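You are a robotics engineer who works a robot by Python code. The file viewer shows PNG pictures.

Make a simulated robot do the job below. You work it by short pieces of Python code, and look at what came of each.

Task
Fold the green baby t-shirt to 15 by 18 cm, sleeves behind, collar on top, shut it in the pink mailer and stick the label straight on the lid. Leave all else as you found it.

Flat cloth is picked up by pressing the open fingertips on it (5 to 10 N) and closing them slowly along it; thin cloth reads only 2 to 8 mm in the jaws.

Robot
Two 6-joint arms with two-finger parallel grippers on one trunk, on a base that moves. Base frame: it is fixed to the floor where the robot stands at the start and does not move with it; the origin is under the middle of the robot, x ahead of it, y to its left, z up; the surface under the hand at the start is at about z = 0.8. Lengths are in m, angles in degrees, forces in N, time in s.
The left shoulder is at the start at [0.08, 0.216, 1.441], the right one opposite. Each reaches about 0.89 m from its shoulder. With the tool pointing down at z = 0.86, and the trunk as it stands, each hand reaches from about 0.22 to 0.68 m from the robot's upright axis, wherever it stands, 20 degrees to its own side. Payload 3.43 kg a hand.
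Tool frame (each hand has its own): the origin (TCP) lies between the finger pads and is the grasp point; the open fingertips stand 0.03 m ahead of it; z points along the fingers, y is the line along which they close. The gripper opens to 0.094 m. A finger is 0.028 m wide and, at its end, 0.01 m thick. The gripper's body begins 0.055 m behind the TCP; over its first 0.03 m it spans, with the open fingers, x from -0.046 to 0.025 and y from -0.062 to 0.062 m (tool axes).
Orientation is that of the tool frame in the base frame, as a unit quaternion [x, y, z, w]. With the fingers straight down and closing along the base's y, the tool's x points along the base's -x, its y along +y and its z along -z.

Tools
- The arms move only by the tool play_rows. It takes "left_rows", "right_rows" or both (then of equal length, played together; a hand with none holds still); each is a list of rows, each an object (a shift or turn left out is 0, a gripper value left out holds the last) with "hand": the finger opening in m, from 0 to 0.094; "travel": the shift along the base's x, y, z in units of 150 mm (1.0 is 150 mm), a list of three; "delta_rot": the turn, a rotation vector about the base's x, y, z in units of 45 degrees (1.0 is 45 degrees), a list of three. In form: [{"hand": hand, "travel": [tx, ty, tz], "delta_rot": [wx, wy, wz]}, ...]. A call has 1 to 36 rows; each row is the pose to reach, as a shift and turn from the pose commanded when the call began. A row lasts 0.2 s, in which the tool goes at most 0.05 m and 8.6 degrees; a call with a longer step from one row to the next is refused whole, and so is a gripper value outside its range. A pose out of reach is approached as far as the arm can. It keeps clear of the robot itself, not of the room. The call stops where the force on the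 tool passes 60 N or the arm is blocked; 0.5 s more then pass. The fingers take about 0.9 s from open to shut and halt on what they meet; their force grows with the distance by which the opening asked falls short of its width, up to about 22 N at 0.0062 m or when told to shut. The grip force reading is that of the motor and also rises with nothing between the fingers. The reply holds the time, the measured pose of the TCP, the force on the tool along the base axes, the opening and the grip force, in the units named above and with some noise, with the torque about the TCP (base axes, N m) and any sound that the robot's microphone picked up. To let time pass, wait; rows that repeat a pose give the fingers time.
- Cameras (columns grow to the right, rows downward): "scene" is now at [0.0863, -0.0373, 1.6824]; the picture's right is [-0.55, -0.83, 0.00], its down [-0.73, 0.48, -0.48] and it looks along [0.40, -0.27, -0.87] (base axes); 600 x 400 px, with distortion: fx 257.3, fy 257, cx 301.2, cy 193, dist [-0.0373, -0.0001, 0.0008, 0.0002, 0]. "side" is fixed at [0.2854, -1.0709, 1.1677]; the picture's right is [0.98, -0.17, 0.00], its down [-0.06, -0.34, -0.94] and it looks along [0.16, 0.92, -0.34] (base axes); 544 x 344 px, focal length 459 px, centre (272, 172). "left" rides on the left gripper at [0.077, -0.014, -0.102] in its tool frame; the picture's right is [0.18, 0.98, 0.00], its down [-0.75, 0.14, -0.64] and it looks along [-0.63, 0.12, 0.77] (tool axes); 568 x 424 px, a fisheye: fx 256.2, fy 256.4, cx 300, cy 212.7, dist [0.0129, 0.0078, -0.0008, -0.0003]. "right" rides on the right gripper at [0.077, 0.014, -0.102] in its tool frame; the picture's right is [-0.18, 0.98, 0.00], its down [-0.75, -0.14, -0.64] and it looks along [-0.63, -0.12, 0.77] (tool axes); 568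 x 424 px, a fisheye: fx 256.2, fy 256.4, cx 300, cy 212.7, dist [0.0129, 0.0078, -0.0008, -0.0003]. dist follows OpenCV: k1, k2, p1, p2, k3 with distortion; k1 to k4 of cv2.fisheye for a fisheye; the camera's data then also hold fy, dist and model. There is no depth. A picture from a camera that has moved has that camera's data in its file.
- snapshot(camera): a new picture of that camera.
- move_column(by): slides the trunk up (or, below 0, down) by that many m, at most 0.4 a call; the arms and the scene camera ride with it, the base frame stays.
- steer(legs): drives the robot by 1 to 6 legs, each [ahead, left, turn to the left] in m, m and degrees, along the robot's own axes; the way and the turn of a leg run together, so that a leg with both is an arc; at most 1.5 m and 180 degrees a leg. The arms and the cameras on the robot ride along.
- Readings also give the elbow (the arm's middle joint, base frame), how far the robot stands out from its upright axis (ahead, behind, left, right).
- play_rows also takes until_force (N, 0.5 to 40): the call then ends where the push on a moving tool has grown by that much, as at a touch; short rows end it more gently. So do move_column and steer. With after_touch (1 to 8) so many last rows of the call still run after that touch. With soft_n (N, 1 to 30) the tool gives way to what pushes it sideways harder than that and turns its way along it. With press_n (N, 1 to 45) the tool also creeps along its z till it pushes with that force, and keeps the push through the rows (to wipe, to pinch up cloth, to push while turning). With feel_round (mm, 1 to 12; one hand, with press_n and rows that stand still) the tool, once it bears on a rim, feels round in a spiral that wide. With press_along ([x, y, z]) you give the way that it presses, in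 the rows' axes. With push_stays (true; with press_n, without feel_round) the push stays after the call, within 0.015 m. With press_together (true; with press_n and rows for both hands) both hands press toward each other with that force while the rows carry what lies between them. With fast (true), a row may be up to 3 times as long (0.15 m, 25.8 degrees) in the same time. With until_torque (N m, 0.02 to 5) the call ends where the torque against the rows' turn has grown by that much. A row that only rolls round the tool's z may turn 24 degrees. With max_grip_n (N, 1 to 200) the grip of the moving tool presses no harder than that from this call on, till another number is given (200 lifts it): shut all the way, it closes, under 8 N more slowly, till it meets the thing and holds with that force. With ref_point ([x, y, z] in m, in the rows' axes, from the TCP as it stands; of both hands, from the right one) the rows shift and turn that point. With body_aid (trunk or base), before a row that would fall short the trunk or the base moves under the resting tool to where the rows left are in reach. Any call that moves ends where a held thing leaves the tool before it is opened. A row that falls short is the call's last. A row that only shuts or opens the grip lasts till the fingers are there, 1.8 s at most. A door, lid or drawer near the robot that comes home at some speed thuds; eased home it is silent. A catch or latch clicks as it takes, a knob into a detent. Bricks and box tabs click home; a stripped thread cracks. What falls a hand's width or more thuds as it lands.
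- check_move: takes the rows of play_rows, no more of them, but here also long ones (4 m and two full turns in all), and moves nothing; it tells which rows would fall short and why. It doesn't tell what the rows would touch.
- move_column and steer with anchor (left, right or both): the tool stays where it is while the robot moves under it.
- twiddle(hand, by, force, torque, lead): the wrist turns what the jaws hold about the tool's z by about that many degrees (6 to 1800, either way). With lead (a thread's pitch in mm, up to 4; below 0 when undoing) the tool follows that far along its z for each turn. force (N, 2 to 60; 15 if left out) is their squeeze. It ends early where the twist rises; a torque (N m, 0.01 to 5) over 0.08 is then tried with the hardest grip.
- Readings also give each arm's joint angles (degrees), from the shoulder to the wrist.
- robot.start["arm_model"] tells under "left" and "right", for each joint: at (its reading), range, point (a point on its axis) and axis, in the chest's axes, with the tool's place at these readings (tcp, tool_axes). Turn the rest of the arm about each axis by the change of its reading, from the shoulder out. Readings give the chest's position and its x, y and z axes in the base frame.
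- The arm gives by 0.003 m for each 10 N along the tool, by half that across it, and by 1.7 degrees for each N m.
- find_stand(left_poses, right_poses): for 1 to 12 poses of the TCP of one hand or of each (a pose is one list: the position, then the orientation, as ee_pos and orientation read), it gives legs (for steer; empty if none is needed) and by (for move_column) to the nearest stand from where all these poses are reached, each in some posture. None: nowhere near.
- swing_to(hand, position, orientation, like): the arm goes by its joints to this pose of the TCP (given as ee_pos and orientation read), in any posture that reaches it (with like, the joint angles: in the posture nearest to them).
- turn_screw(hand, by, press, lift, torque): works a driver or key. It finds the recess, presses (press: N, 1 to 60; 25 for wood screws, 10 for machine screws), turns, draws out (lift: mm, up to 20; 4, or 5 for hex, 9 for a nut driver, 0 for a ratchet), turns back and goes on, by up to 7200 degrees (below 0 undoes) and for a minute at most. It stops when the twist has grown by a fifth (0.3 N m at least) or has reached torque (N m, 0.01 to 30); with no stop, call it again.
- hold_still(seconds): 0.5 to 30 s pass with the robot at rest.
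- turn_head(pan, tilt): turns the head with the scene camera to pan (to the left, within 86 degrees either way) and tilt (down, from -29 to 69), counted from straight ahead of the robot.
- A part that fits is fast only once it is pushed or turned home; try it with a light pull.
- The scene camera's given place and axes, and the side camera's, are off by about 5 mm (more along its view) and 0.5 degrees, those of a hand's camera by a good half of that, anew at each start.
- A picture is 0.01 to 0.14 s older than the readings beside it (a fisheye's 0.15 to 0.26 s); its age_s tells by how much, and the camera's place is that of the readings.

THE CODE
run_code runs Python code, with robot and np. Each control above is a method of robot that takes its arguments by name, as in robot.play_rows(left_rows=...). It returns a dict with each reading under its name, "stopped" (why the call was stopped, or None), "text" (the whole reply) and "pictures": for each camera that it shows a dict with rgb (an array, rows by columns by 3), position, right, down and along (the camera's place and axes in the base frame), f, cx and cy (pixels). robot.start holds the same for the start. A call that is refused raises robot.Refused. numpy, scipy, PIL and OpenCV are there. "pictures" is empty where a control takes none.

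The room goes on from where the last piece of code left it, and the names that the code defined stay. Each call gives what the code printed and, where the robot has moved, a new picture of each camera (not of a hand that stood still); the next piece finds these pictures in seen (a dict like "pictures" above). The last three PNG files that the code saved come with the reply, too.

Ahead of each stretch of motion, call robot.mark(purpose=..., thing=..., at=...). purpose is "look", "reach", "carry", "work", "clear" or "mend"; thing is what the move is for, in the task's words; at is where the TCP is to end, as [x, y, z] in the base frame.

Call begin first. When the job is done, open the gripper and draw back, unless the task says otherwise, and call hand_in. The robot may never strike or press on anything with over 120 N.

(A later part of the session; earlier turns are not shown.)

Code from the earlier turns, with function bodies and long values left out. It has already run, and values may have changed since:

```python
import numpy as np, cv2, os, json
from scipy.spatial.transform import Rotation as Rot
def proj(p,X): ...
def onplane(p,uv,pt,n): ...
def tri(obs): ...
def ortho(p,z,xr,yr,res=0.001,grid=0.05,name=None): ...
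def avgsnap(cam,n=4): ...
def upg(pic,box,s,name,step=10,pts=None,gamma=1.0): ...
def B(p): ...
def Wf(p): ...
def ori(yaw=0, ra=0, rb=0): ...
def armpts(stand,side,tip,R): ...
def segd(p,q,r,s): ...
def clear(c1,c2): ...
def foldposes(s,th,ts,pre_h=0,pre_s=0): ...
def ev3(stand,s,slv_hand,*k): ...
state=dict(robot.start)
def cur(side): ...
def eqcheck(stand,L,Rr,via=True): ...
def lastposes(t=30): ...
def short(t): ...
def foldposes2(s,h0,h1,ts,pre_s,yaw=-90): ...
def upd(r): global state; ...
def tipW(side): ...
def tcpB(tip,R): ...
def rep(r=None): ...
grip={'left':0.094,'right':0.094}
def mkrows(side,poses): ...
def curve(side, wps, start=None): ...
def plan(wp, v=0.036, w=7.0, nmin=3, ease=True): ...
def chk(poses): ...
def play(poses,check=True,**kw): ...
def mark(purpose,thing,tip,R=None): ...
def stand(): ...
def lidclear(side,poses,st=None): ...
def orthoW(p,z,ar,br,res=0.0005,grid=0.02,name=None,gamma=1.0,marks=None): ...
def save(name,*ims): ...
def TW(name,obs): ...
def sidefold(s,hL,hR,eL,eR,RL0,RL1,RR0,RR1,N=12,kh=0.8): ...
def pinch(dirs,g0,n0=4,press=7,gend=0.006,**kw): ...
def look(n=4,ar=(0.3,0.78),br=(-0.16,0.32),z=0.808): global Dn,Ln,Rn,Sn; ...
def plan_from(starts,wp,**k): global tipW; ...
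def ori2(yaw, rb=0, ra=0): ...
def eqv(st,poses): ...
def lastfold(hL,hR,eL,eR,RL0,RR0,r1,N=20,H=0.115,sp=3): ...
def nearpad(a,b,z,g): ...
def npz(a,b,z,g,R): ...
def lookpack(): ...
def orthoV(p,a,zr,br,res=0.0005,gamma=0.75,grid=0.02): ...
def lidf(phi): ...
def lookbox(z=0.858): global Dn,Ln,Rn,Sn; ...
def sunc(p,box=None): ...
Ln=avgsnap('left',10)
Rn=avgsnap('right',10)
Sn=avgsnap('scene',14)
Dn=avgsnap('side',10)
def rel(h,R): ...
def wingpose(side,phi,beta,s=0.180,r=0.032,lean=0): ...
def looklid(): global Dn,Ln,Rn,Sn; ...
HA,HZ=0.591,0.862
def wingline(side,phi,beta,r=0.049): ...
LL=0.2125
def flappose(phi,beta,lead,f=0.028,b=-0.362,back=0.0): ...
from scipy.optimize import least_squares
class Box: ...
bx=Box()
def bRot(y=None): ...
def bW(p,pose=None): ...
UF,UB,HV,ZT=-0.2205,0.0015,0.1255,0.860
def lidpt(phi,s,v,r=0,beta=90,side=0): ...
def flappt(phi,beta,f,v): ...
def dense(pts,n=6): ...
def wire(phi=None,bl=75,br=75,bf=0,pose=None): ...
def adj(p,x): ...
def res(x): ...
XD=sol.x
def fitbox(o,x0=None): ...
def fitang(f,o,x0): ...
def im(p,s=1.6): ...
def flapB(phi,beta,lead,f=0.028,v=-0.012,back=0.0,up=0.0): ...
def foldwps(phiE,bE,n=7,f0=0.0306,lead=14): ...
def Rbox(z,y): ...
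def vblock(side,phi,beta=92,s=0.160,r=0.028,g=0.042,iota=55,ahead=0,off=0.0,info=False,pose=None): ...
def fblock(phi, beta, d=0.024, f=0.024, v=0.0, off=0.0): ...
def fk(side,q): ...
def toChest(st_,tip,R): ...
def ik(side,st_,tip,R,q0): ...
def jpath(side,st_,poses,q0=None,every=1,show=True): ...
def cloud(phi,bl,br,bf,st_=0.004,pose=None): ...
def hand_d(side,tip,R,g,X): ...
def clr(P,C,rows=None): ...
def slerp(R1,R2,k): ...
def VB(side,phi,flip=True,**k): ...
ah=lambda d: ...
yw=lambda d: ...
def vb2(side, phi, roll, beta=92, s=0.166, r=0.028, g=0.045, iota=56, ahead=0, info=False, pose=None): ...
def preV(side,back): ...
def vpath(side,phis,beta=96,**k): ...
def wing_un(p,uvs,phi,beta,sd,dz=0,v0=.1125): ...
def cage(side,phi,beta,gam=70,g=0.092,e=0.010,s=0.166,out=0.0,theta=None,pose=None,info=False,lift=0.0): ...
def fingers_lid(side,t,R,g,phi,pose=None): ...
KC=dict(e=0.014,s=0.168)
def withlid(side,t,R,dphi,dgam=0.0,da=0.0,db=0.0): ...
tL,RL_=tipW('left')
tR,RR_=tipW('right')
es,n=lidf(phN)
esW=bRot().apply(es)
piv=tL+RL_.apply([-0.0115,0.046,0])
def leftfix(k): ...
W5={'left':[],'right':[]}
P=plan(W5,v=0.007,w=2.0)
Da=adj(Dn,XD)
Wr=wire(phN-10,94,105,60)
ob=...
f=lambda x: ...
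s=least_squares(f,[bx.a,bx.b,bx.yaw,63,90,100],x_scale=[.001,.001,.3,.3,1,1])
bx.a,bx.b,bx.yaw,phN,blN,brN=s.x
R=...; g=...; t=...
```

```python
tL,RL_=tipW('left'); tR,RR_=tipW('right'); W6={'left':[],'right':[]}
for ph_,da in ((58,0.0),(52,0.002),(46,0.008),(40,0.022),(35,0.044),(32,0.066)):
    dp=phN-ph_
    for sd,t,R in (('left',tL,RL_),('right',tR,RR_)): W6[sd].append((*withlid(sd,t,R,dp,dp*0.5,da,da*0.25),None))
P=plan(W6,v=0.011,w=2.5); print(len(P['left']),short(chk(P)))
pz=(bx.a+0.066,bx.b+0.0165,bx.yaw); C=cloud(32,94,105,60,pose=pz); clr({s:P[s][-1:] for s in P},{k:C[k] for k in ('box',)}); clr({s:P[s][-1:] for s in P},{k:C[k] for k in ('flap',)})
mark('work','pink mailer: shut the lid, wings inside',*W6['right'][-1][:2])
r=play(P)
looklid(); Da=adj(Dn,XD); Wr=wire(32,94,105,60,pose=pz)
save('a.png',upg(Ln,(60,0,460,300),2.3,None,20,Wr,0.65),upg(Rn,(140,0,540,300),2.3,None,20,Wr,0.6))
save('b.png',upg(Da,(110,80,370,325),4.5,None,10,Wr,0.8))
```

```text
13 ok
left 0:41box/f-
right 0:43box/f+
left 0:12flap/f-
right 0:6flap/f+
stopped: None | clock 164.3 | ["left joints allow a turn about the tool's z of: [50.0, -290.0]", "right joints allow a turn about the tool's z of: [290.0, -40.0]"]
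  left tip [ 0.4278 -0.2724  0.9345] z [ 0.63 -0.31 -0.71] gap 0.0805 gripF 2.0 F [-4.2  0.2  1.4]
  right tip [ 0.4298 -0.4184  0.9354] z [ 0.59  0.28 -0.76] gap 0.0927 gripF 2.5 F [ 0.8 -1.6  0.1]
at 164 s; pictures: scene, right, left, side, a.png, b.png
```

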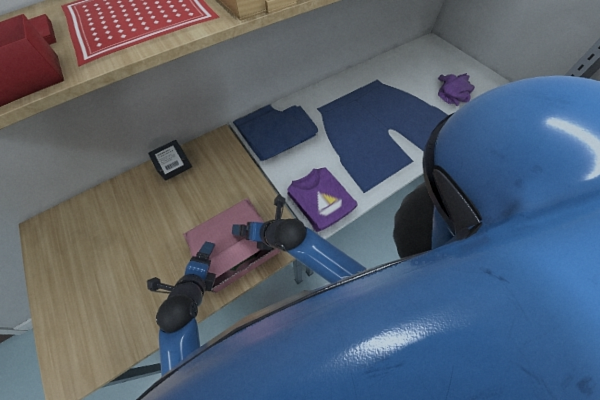

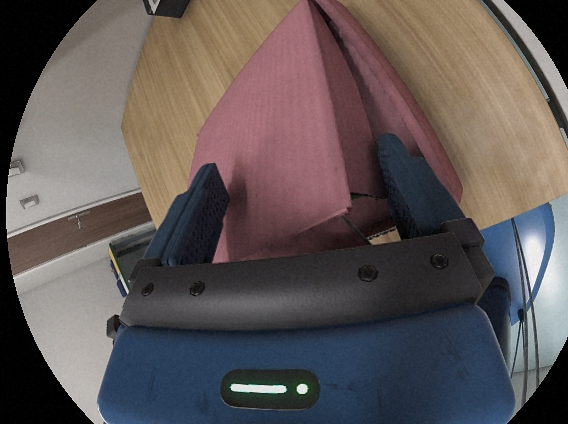

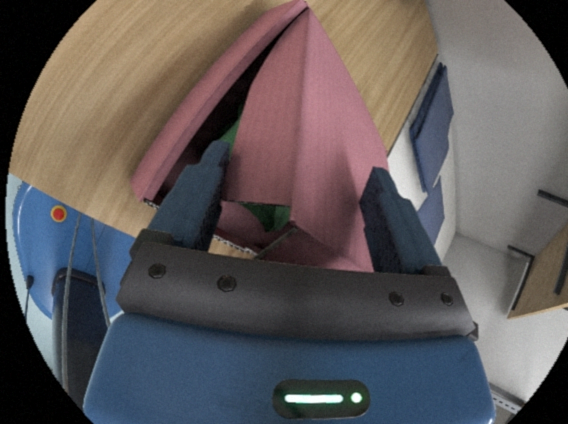

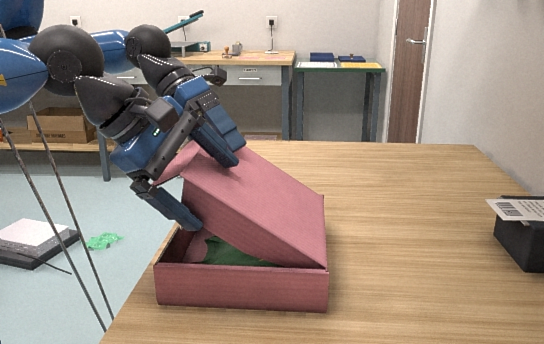

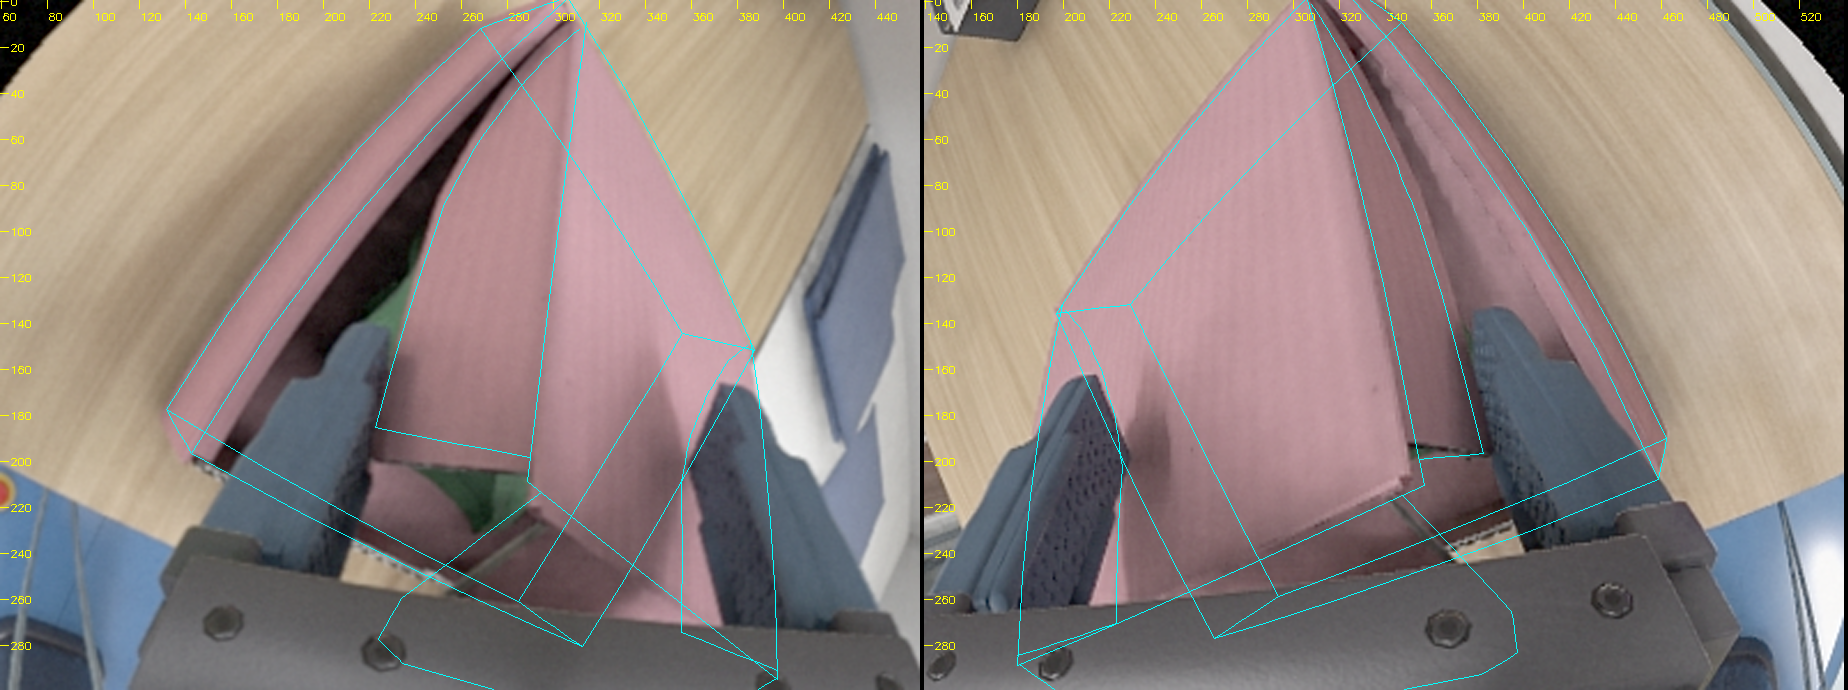

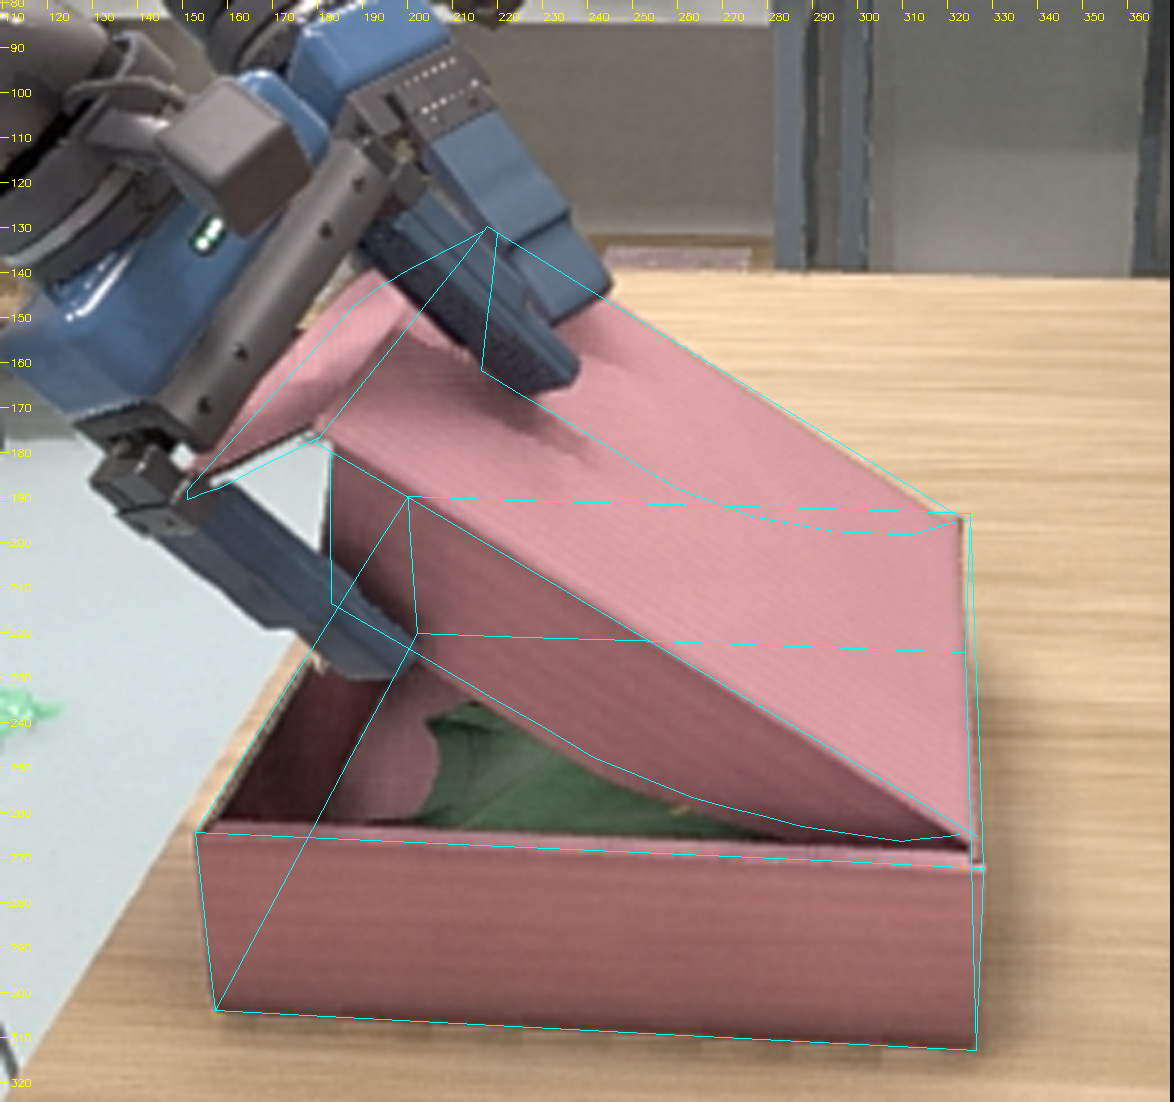

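```python
bx.a,bx.b,bx.yaw=pz
ob=[(Da,lambda x:[UF,-HV,ZT],(152.5,264.5)),(Da,lambda x:[UB,-HV,ZT],(328,272.5)),(Da,lambda x:[UF,-HV,.8],(157,304.3)),(Da,lambda x:[UB,-HV,.8],(326,313)),(Da,lambda x:[UB,HV,ZT],(324,194)),
    (Ln,lambda x:[UF,HV,ZT],(140,199)),(Ln,lambda x:lidpt(x[3],.208,.1125),(289,205)),(Rn,lambda x:lidpt(x[3],.208,-.1125),(349,192)),(Da,lambda x:lidpt(x[3],LL,-.1125),(179.5,175))]
f=lambda x:np.concatenate([proj(p,B(bW(X(x),x[:3])))-uv for p,X,uv in ob])
s=least_squares(f,[bx.a,bx.b,bx.yaw,32],x_scale=[.001,.001,.3,.3]); print(s.x,s.fun.round(1)); bx.a,bx.b,bx.yaw,phN=s.x
for sd in ('left','right'): print(sd,fingers_lid(sd,*tipW(sd),state[sd+'_finger_gap'],phN))
tL,RL_=tipW('left'); tR,RR_=tipW('right'); evl=bRot().apply([0,1,0]); PF=24; dp=phN-PF
tL1,RL1=withlid('left',tL,RL_,dp,dp*0.5); tR1,RR1=withlid('right',tR,RR_,dp,dp*0.5)
es,n=lidf(PF); esW=bRot().apply(es); nW=bRot().apply(n)
piv=tL1+RL1.apply([-0.0115,0.0405,0]); Q=Rot.from_rotvec(-np.radians(9)*esW*np.sign(np.cross(esW,-RL1.apply([0,1,0]))@nW)); RL2=Q*RL1; tL2=piv-RL2.apply([-0.0115,0.047,0])
print(fingers_lid('left',tL1,RL1,0.081,PF)); print(fingers_lid('left',tL2,RL2,0.094,PF))
VF=-0.022
tF,RF,gF=fblock(PF,56,d=0.036,f=0.040,v=VF); print(tF,RF.apply([0,0,1]),gF,np.degrees((RF*RR1.inv()).magnitude()))
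Rb=bRot()*ori(-90,-18,0); tB=bW([UB+0.027+0.008,VF,0.824]); print(np.degrees((Rb*RL2.inv()).magnitude()))
wr=[(tR1,RR1,None),(tR1-0.034*evl-0.004*nW,RR1,None),(tR1-0.028*evl-0.04*nW+0.02*esW,slerp(RR1,RF,0.35),0.092),(tF-0.022*nW+0.004*esW-0.012*evl,slerp(RR1,RF,0.88),gF+0.008),(tF,RF,gF)]
wl=[(tL1,RL1,None),(tL2,RL2,0.094),(tL2,RL2,None),(tL2,RL2,None),(tL2,RL2,None)]
P1=plan({'left':wl,'right':wr},v=0.018,w=6); 
wl2=[(tL2+0.008*evl-0.035*nW,slerp(RL2,Rb,0.12),0.09),(bW([-0.05,0.05,0.955]),slerp(RL2,Rb,0.6),0.04),(tB+[0.002,0.012,0.062],slerp(RL2,Rb,0.95),0.02),(tB,Rb,0.02)]
P=plan_from(P1,{'left':wl2,'right':[(tF,RF,gF)]*4},v=0.034,w=7); print(len(P1['left']),len(P['left']),short(chk(P)))
C=cloud(PF,85,85,60); n1=len(P1['left'])
clr({'right':P['right'][2:n1]},C); clr({'right':P['right'][2:n1]},{k:C[k] for k in ('wr','flap','box')}); clr({'left':P['left'][n1-1:]},C); clr({'left':P['left'][2:]},{k:C[k] for k in ('wl','flap','box')})
print([round(float(clear(armpts(stand(),'left',*a[:2])[0],armpts(stand(),'right',*b[:2])[0])),3) for a,b in zip(P['left'],P['right'])])
jpath('right',stand(),P['right'][:n1],every=4); jpath('left',stand(),P['left'],every=5);
```

```text
[ 0.5781 -0.3499  0.4719 32.5921] [ 1.1  0.4  1.  -1.6  1.   0.2  1.4 -1.7 -0.9 -1.3  1.5  1.8  1.3 -1.   0.7  2.6  1.8  1.4]
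left top s0.170 d0.068 phiT 33.4 | wing s0.170 v-0.015 n0.057 gap60 -0.0431
right top s0.170 d0.087 phiT 33.4 | wing s0.170 v-0.017 n0.056 gap60 -0.0443
top s0.171 d0.068 phiT 25.0 | wing s0.170 v-0.015 n0.057 gap60 -0.0427
top s0.171 d0.068 phiT 25.0 | wing s0.170 v0.004 n0.056 gap60 -0.0260
[ 0.3836 -0.3735  0.9318] [ 0.0971  0.0008 -0.9953] 0.06853816280345339 71.52895847784401
78.18551175568925
17 31 ok
right 0:-2wr/f+ 1:8lid/f- 2:11wr/f+ 3:8wr/f+ 4:5wr/f+ 5:3wr/f+ 6:2flap/f+ 7:-4flap/f+ 8:-2flap/f+ 9:3flap/f+ 10:8flap/f+ 11:13flap/f+ 12:17flap/f+ 13:10flap/f+ 14:2lid/f-
right 0:-2wr/f+ 1:13wr/f+ 2:11wr/f+ 3:8wr/f+ 4:5wr/f+ 5:3wr/f+ 6:2flap/f+ 7:-4flap/f+ 8:-2flap/f+ 9:3flap/f+ 10:8flap/f+ 11:13flap/f+ 12:17flap/f+ 13:10flap/f+ 14:5flap/f+
left 0:5wl/f- 1:3wl/f- 2:5wl/f- 3:-1wl/f- 4:-1lid/f- 5:11lid/f- 6:24lid/f- 7:37lid/f- 8:48lid/f- 9:52lid/f- 10:47lid/f- 11:35lid/f- 12:20box/f- 13:9box/f- 14:8box/f-
left 0:-2wl/f- 1:4wl/f- 2:5wl/f- 3:5wl/f- 4:5wl/f- 5:5wl/f- 6:5wl/f- 7:5wl/f- 8:5wl/f- 9:5wl/f- 10:5wl/f- 11:5wl/f- 12:5wl/f- 13:5wl/f- 14:5wl/f- 15:3wl/f- 16:5wl/f- 17:-1wl/f- 18:1wl/f- 19:18wl/f- 20:35wl/f- 21:53wl/f- 22:70wl/f- 23:79box/f- 24:55box/f- 25:36box/f- 26:20box/f- 27:9box/f- 28:8box/f-
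[0.085, 0.091, 0.105, 0.125, 0.121, 0.119, 0.118, 0.117, 0.115, 0.109, 0.101, 0.092, 0.081, 0.071, 0.061, 0.048, 0.041, 0.041, 0.043, 0.04, 0.036, 0.037, 0.043, 0.044, 0.043, 0.053, 0.07, 0.071, 0.07, 0.068, 0.067]
r 0 [ -23.  -24.  122.    3.  -55. -128.] 
r 4 [ -15.  -27.  122.    9.  -52. -135.] 
r 8 [ -24.  -19.  129.   -5.  -79. -103.] 
r 12 [ -34.   -9.  125.   -8. -100.  -76.] 
r 16 [ -36.   -2.  115.   -3. -108.  -56.] 
l 0 [ -19.  -28.  122.    7.  -48. -124.] 
l 5 [ -18.  -29.  120.    6.  -45. -134.] 
l 10 [ -18.  -29.  120.    6.  -45. -134.] 
l 15 [ -18.  -29.  120.    6.  -45. -134.] 
l 20 [ -16.  -14.  123.    5.  -76. -114.] 
l 25 [-17.  15.  94.  10. -93. -86.] 
l 30 [-17.  36.  38.  18. -69. -77.]
at 164 s; pictures: scene, side
```

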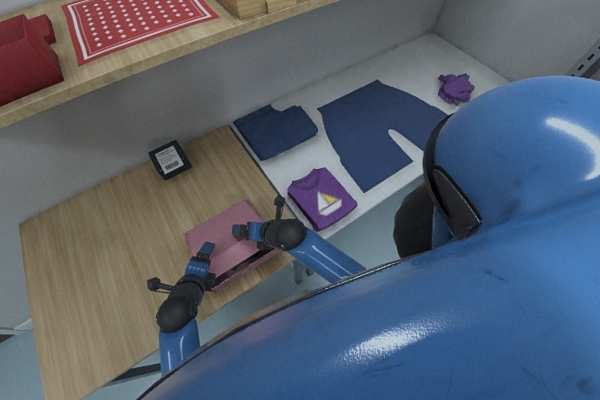

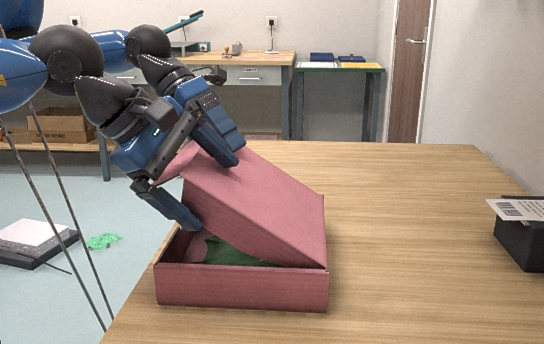

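```python
wr=[(tR1,RR1,None),(tR1-0.038*evl-0.006*nW,RR1,None),(tR1-0.036*evl-0.058*nW+0.016*esW,slerp(RR1,RF,0.28),0.092),(tF-0.028*nW+0.006*esW-0.014*evl,slerp(RR1,RF,0.85),gF+0.010),(tF,RF,gF)]
wl=[(tL1,RL1,None),(tL2,RL2,0.094),(tL2,RL2,None),(tL2,RL2,None),(tL2,RL2,None)]
P1=plan({'left':wl,'right':wr},v=0.02,w=6.5); 
wl2=[(tL2+0.016*evl-0.022*nW,slerp(RL2,Rb,0.05),0.094),(tL2+0.012*evl-0.07*nW-0.03*esW,slerp(RL2,Rb,0.3),0.085),(bW([-0.03,0.03,0.95]),slerp(RL2,Rb,0.7),0.035),(tB+[0.003,0.012,0.062],slerp(RL2,Rb,0.96),0.02),(tB,Rb,0.02)]
P=plan_from(P1,{'left':wl2,'right':[(tF,RF,gF)]*5},v=0.034,w=7.5); n1=len(P1['left']); print(n1,len(P['left']),short(chk(P)))
clr({'right':P['right'][2:n1]},C); clr({'left':P['left'][n1-1:]},C)
print(min([round(float(clear(armpts(stand(),'left',*a[:2])[0],armpts(stand(),'right',*b[:2])[0])),3) for a,b in zip(P['left'],P['right'])]))
```

```text
16 30 ok
right 0:2wr/f+ 1:10lid/f- 2:15wr/f+ 3:14wr/f+ 4:12wr/f+ 5:5lid/f+ 6:-1lid/f+ 7:3lid/f+ 8:9flap/f+ 9:15flap/f+ 10:19flap/f+ 11:21flap/f+ 12:11flap/f+ 13:2lid/f-
left 0:5wl/f- 1:11wl/f- 2:14wl/f- 3:10wl/f- 4:13wl/f- 5:20lid/f- 6:30lid/f- 7:39lid/f- 8:48lid/f- 9:52lid/f- 10:48lid/f- 11:37lid/f- 12:21box/f- 13:10box/f- 14:8box/f-
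0.038
at 164 s; pictures: scene, side
```

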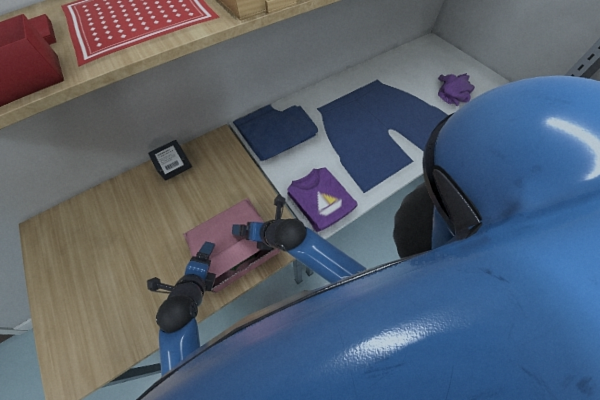

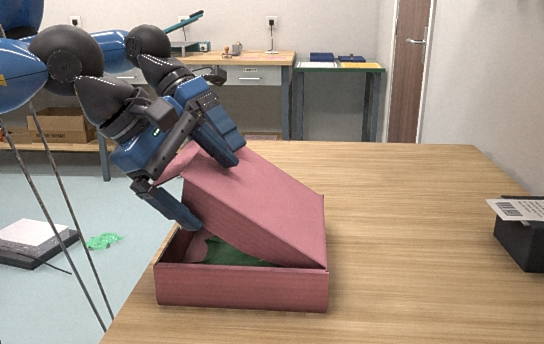

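```python
wr=[(tR1,RR1,None),(tR1-0.038*evl-0.006*nW,RR1,None),(tR1-0.046*evl-0.062*nW+0.012*esW,slerp(RR1,RF,0.22),0.092),(tF-0.030*nW+0.006*esW-0.016*evl,slerp(RR1,RF,0.82),gF+0.010),(tF,RF,gF)]
P1=plan({'left':wl,'right':wr},v=0.02,w=6.5); print(len(P1['left'])); clr({'right':P1['right'][2:]},C)
mark('reach','pink mailer: tuck flap',tF,RF)
r=play(P1)
looklid(); Da=adj(Dn,XD); Wr=wire(PF,85,85,60)
save('a.png',upg(Ln,(60,0,460,300),2.3,None,20,Wr,0.65),upg(Rn,(100,0,500,300),2.3,None,20,Wr,0.6))
save('b.png',upg(Da,(110,100,350,325),5,None,10,Wr,0.8))
```

```text
17
right 0:0wr/f+ 1:10lid/f- 2:20wr/f+ 3:23wr/f+ 4:24wr/f+ 5:20wr/f+ 6:9lid/f+ 7:1lid/f+ 8:5lid/f+ 9:11flap/f+ 10:16flap/f+ 11:20flap/f+ 12:19flap/f+ 13:10flap/f+ 14:2lid/f-
stopped: None | clock 168.3 | ["left joints allow a turn about the tool's z of: [30.0, -300.0]", "right joints allow a turn about the tool's z of: [220.0, -110.0]"]
  left tip [ 0.4191 -0.263   0.9114] z [ 0.66 -0.31 -0.69] gap 0.0941 gripF 0.2 F [-1.2 10.  -1.5]
  right tip [ 0.3824 -0.3752  0.9345] z [ 0.09 -0.01 -1.  ] gap 0.0679 gripF 0.0 F [  1.6 -11.4   8.6]
at 168 s; pictures: scene, right, left, side, a.png, b.png
```

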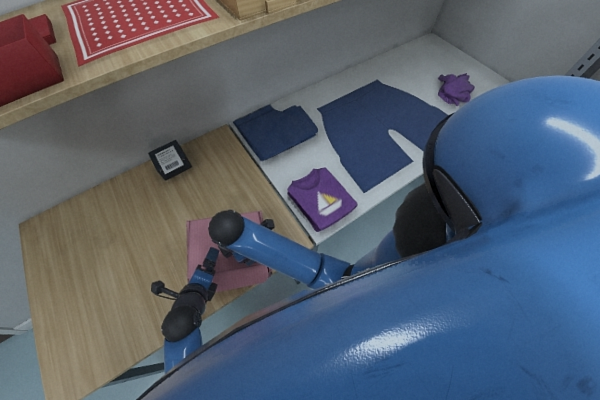

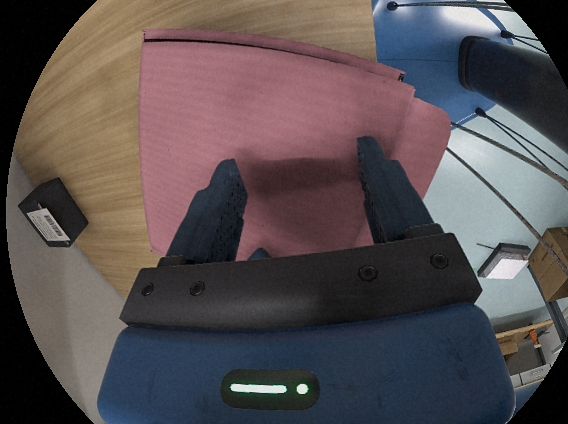

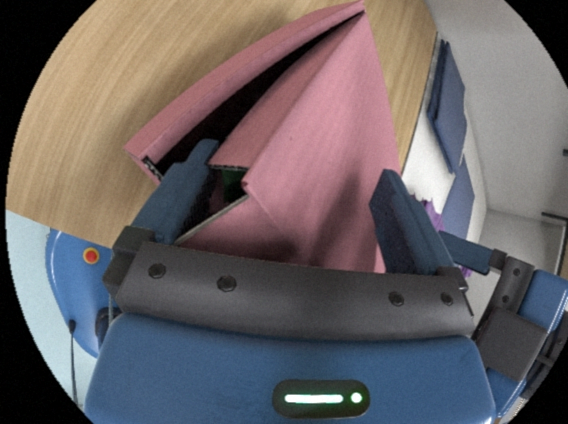

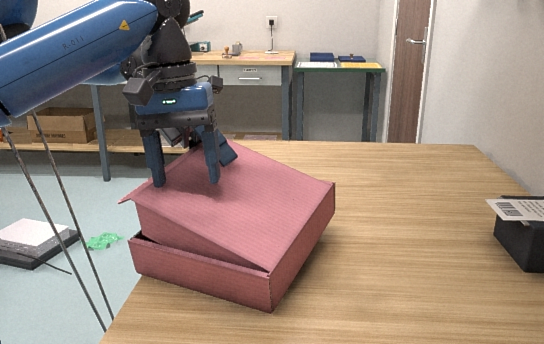

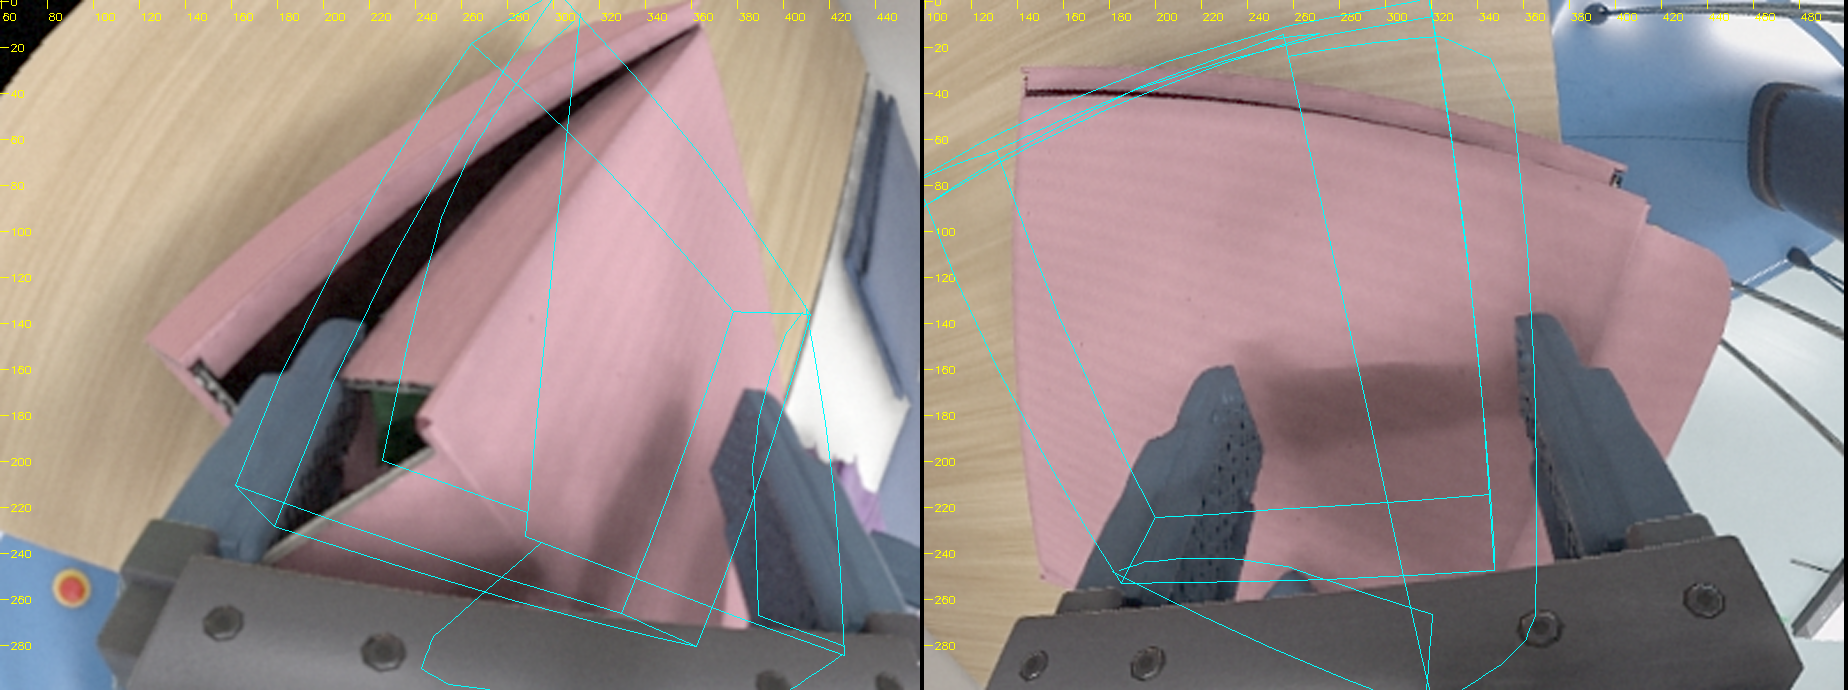

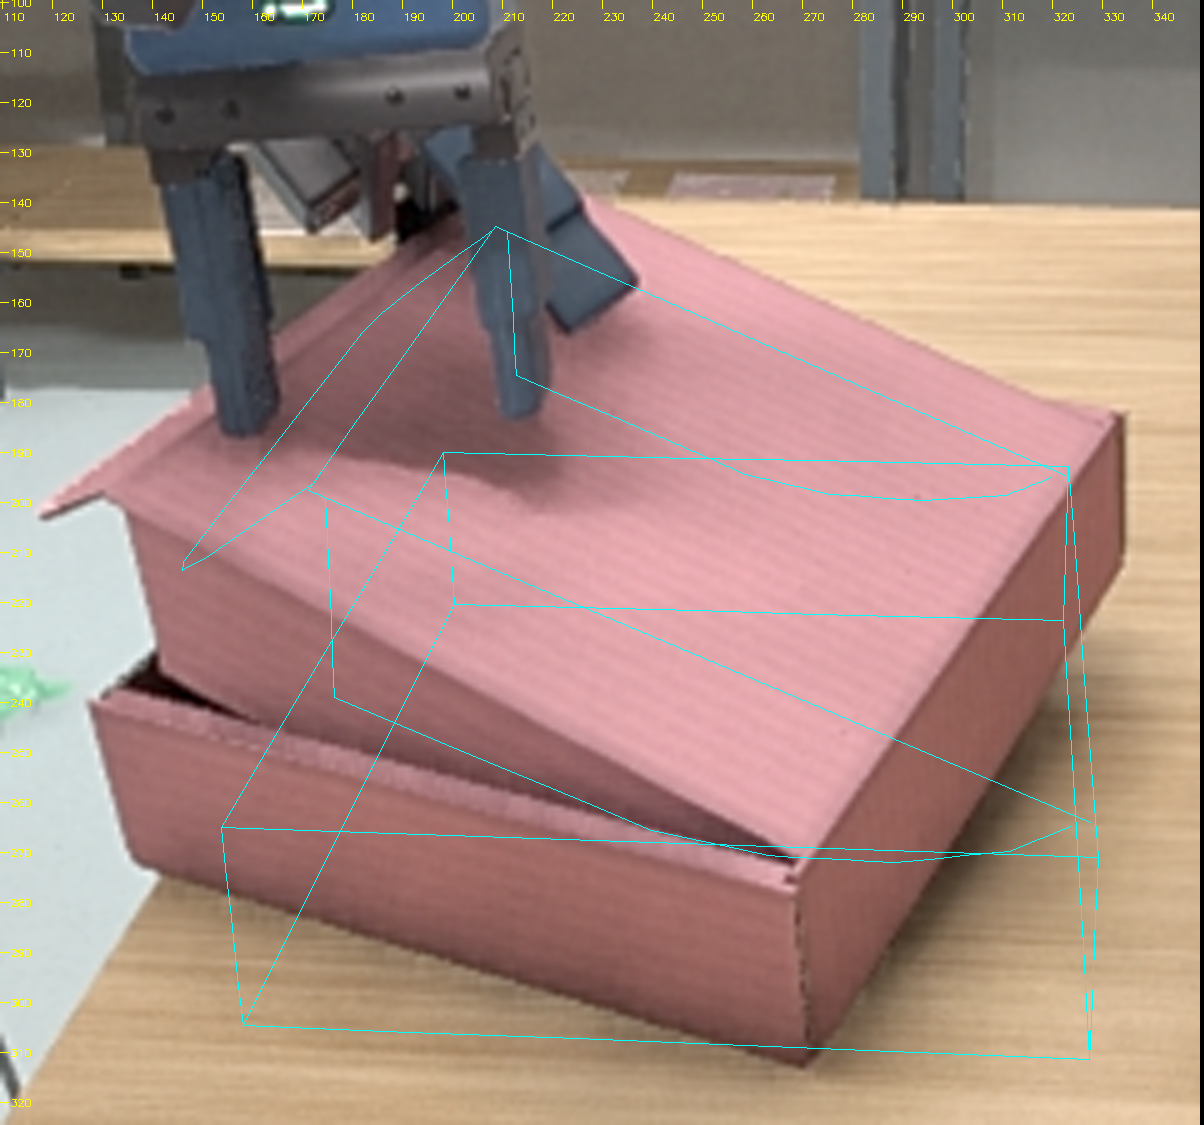

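```python
upg(Ln,(100,0,568,380),3,'a.png',10,None,0.65); upg(Rn,(120,10,470,280),4,'b.png',10,None,0.7); upg(Sn,(140,190,300,345),7,'c.png',10,None,0.7);
print(state['text'])
```

```text
clock: 168.3
left_ee_pos: [0.322, -0.3467, 0.932]
left_orientation: [0.912, 0.111, 0.269, 0.289]
left_contact_force: [1.4, 10.0, -1.5]
left_ft_torque: [-0.08, -0.29, -0.34]
left_finger_gap: 0.0941
left_gripper_force: 0.2
left_joint angles: [-18.0, -29.0, 0.0, 120.1, 7.1, -45.0, -135.8]
left_elbow: [-0.058, -0.077, 1.105]
right_ee_pos: [0.2721, -0.4589, 0.9644]
right_orientation: [-0.619, 0.784, -0.04, 0.022]
right_contact_force: [-1.3, -11.4, 8.6]
right_ft_torque: [0.1, 0.46, 0.53]
right_finger_gap: 0.0679
right_gripper_force: 0.0
right_joint angles: [-36.7, -2.3, 0.0, 115.8, -3.9, -109.8, -56.6]
right_elbow: [-0.03, -0.563, 1.076]
left joints allow a turn about the tool's z of: [30.0, -300.0]
right joints allow a turn about the tool's z of: [220.0, -110.0]
trunk travel left (down, up): [-0.771, 0.069]
robot x, y, heading: [-0.0721, -0.3408, -15.5]
stands out: [0.42, 0.41, 0.37, 0.37]
chest position: [-0.0715, -0.3426, 1.4393]
chest axes: [[0.9651, -0.2621, 0.0], [0.2621, 0.9651, 0.0001], [-0.0001, -0.0001, 1.0]]
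head pan, tilt: [-33.5, 61.0]
at 168 s; pictures: a.png, b.png, c.png
```

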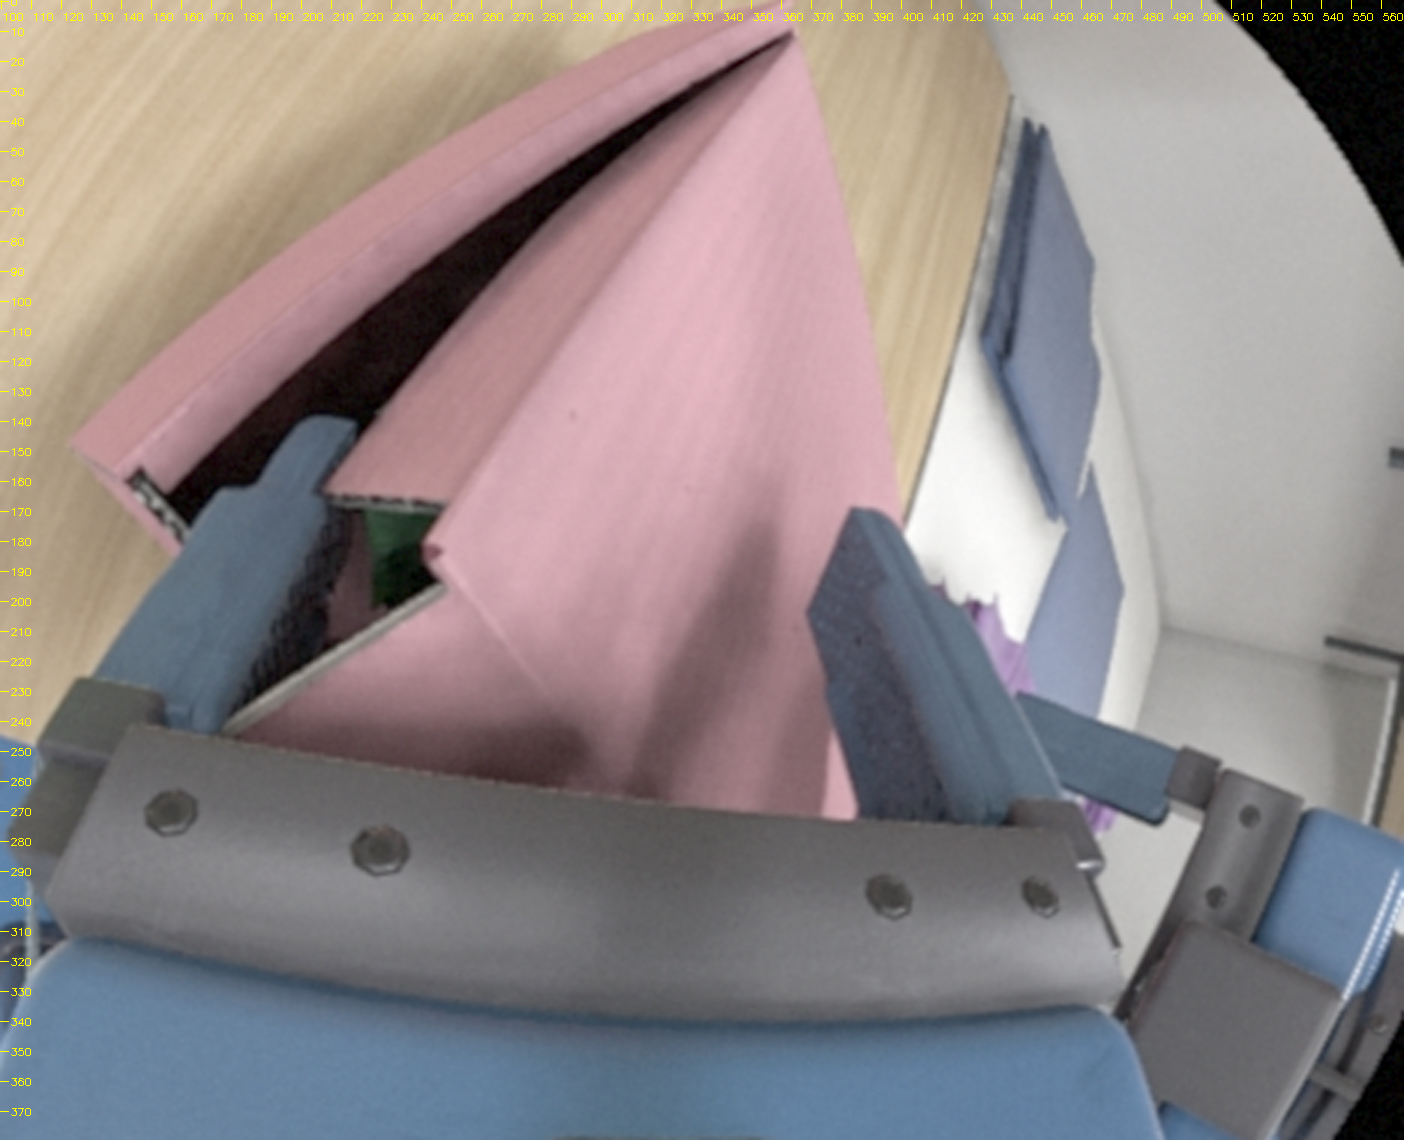

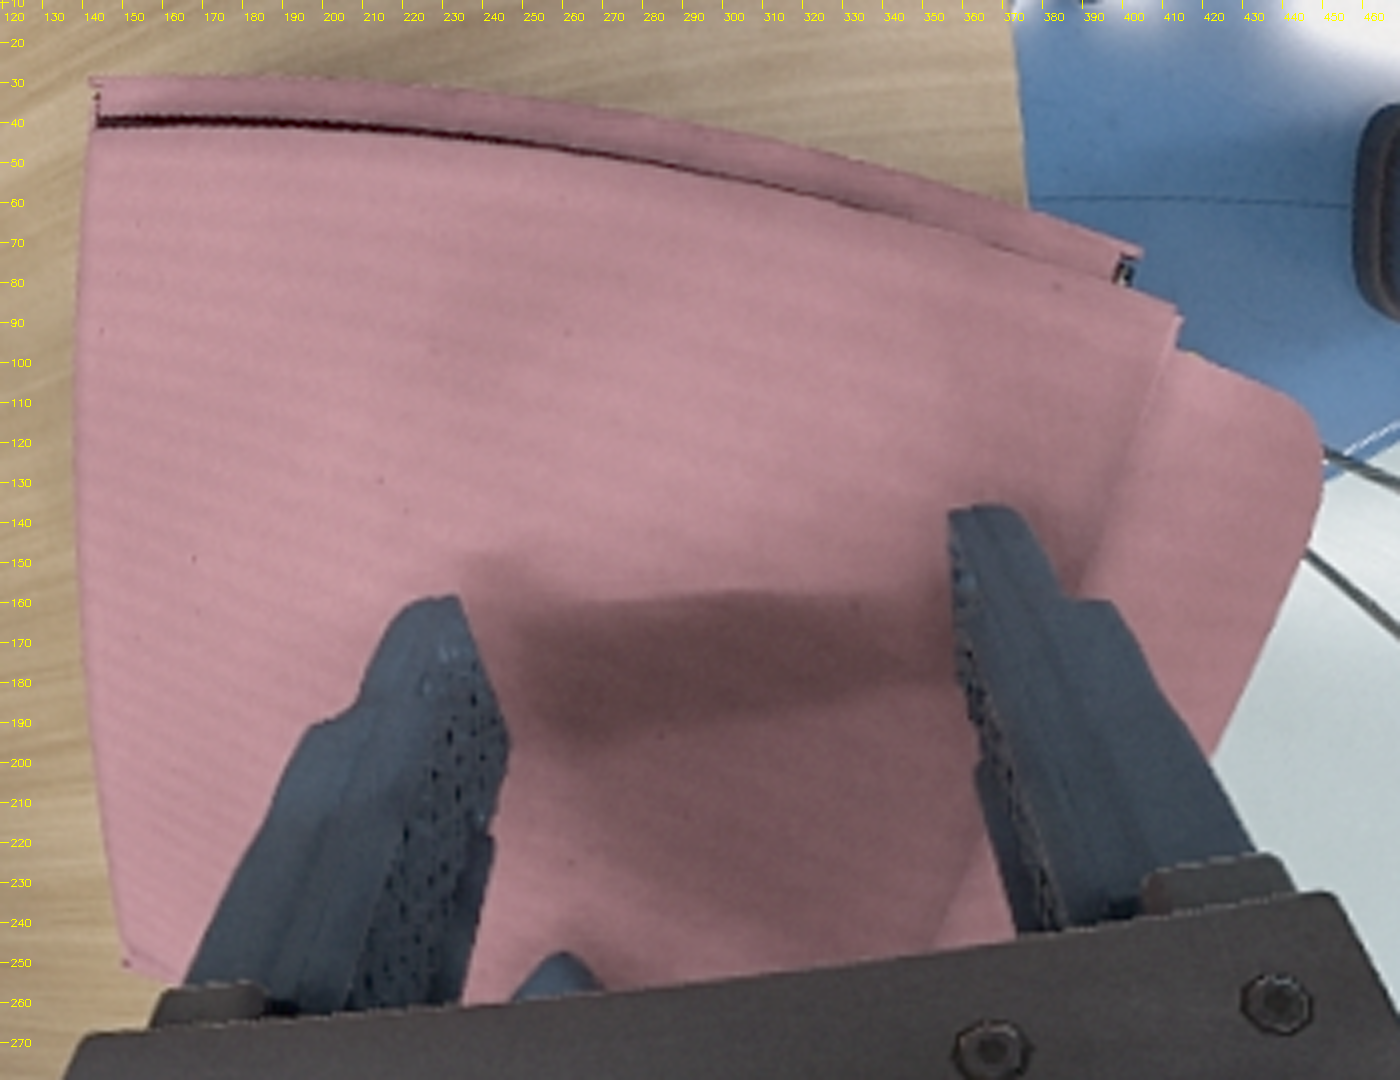

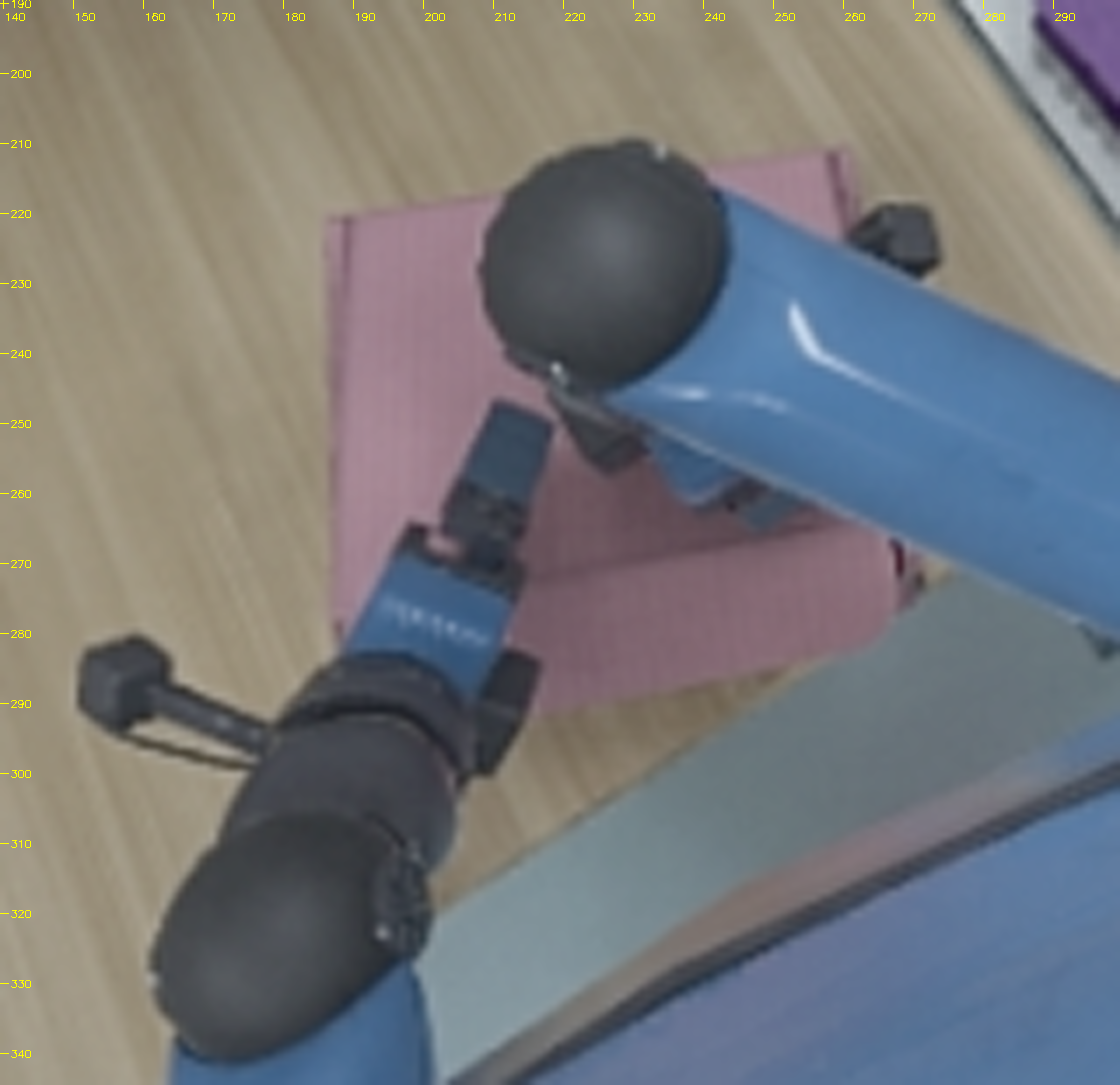

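```python
ob=[(Da,lambda x:[UF,-HV,ZT],(127.2,239.5)),(Da,lambda x:[UB,-HV,ZT],(268.5,277.5)),(Da,lambda x:[UF,-HV,.8],(135.5,271.5)),(Da,lambda x:[UB,-HV,.8],(270.5,313)),(Da,lambda x:[UB,HV,ZT],(334.5,182)),(Da,lambda x:[UB,HV,.8],(334.5,212.5)),
    (Rn,lambda x:[UB,-HV,ZT],(141.5,28.5)),(Rn,lambda x:[UF,-HV,ZT],(405.5,71.5)),(Ln,lambda x:[UF,HV,ZT],(138,157)),(Ln,lambda x:[UF,HV,.8],(122.5,147)),
    (Rn,lambda x:lidpt(x[0],LL,-.1125),(415.5,89)),(Da,lambda x:lidpt(x[0],LL,-.1125),(131,198.5)),(Ln,lambda x:lidpt(x[0],LL,.1125),(241,183)),
    (Ln,lambda x:lidpt(x[0],.189,.1125,.049,x[1],1),(208,164)),(Da,lambda x:lidpt(x[0],.189,-.1125,.049,x[2],-1),(141.5,233)),
    (Rn,lambda x:flappt(x[0],x[3],.047,-.102),(447,113)),(Da,lambda x:flappt(x[0],x[3],.047,-.102),(117.5,203))]
def b6(X,x):
    X=np.asarray(X,float)-[-0.11,0,0.8]; return bW(Rot.from_euler('xy',x[4:6],degrees=True).apply(X)+[-0.11,0,0.8+x[3]],x[:3])
f=lambda x:np.concatenate([proj(p,B(b6(X(x[6:]),x)))-uv for p,X,uv in ob])
s=least_squares(f,[0.55,-0.39,-25,0,0,0,20,110,85,60],x_scale=[.001,.001,.3,.001,.3,.3,.3,1,1,1]); print(s.x,s.fun.round(1))
g2=lambda x:f(np.r_[x[:3],0,0,0,x[3:]]); s2=least_squares(g2,np.r_[s.x[:3],s.x[6:]],x_scale=[.001,.001,.3,.3,1,1,1]); print(s2.x,s2.fun.round(1))
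bx.a,bx.b,bx.yaw,phN,blN,brN,bfN=s2.x
C=cloud(phN,blN,brN,bfN)
for k in C: print(k,[{h:round(float(d)*1000,1) for h,d in hand_d(sd,*tipW(sd),state[sd+'_finger_gap'],C[k]).items()} for sd in ('left','right')])
for sd in ('left','right'): print(sd,fingers_lid(sd,*tipW(sd),state[sd+'_finger_gap'],phN))
print(bW([[UF,-HV,.8],[UF,HV,.8],[UB,HV,.8],[UB,-HV,.8]]))
Wr=wire(phN,blN,brN,bfN)
save('a.png',upg(Ln,(100,0,460,300),2.6,None,20,Wr,0.65),upg(Rn,(120,0,480,300),2.6,None,20,Wr,0.6))
save('b.png',upg(Da,(110,100,350,325),5,None,10,Wr,0.8))
```

```text
[  0.5516  -0.3707 -21.1224   0.0167   7.7039  -1.777   17.3404 102.1311  86.4119  47.7871] [-1.3  2.6 -2.6 -2.5 -0.1  4.2  0.1 -0.5 -1.6 -0.7 -0.3 -0.1  0.6  1.7  1.5  1.9  1.3  5.2  3.4  3.1 -2.6  1.6  0.1  1.   0.8 -1.   1.8 -1.8  1.2  1.6 -1.6
  7.5  0.6  3.4]
[  0.5468  -0.3808 -19.8867  20.7592 102.1548  83.0794  53.492 ] [ -4.4   3.3  -1.7   1.8  -7.7   8.2  -3.1   7.6  -3.4  19.9  -4.7  21.4  -0.2  -2.9   3.   -8.8   2.6  13.   10.9  19.  -10.4   3.    4.3  -7.9 -13.3 -19.4
  -2.    2.3  -2.   -3.9  -3.4   4.7   2.6  -2.7]
lid [{'f+': 17.1, 'f-': 19.4, 'body': 36.2}, {'f+': -4.5, 'f-': 24.8, 'body': 77.6}]
wl [{'f+': 72.9, 'f-': -4.8, 'body': 43.3}, {'f+': 160.7, 'f-': 139.7, 'body': 146.0}]
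wr [{'f+': 135.1, 'f-': 204.6, 'body': 124.3}, {'f+': 35.2, 'f-': 69.2, 'body': 83.0}]
flap [{'f+': 35.0, 'f-': -8.2, 'body': 25.5}, {'f+': -2.1, 'f-': 69.3, 'body': 77.6}]
box [{'f+': 107.6, 'f-': 22.3, 'body': 76.1}, {'f+': 72.9, 'f-': 103.5, 'body': 153.5}]
left top s0.159 d0.084 phiT 26.3 | wing s0.183 v-0.024 n0.051 gap60 -0.0479
right top s0.148 d0.085 phiT 29.7 | wing s0.204 v-0.060 n0.003 gap60 -0.0553
[[ 0.2968 -0.4238  0.8   ]
 [ 0.3822 -0.1877  0.8   ]
 [ 0.5909 -0.2633  0.8   ]
 [ 0.5056 -0.4993  0.8   ]]
at 168 s; pictures: a.png, b.png
```

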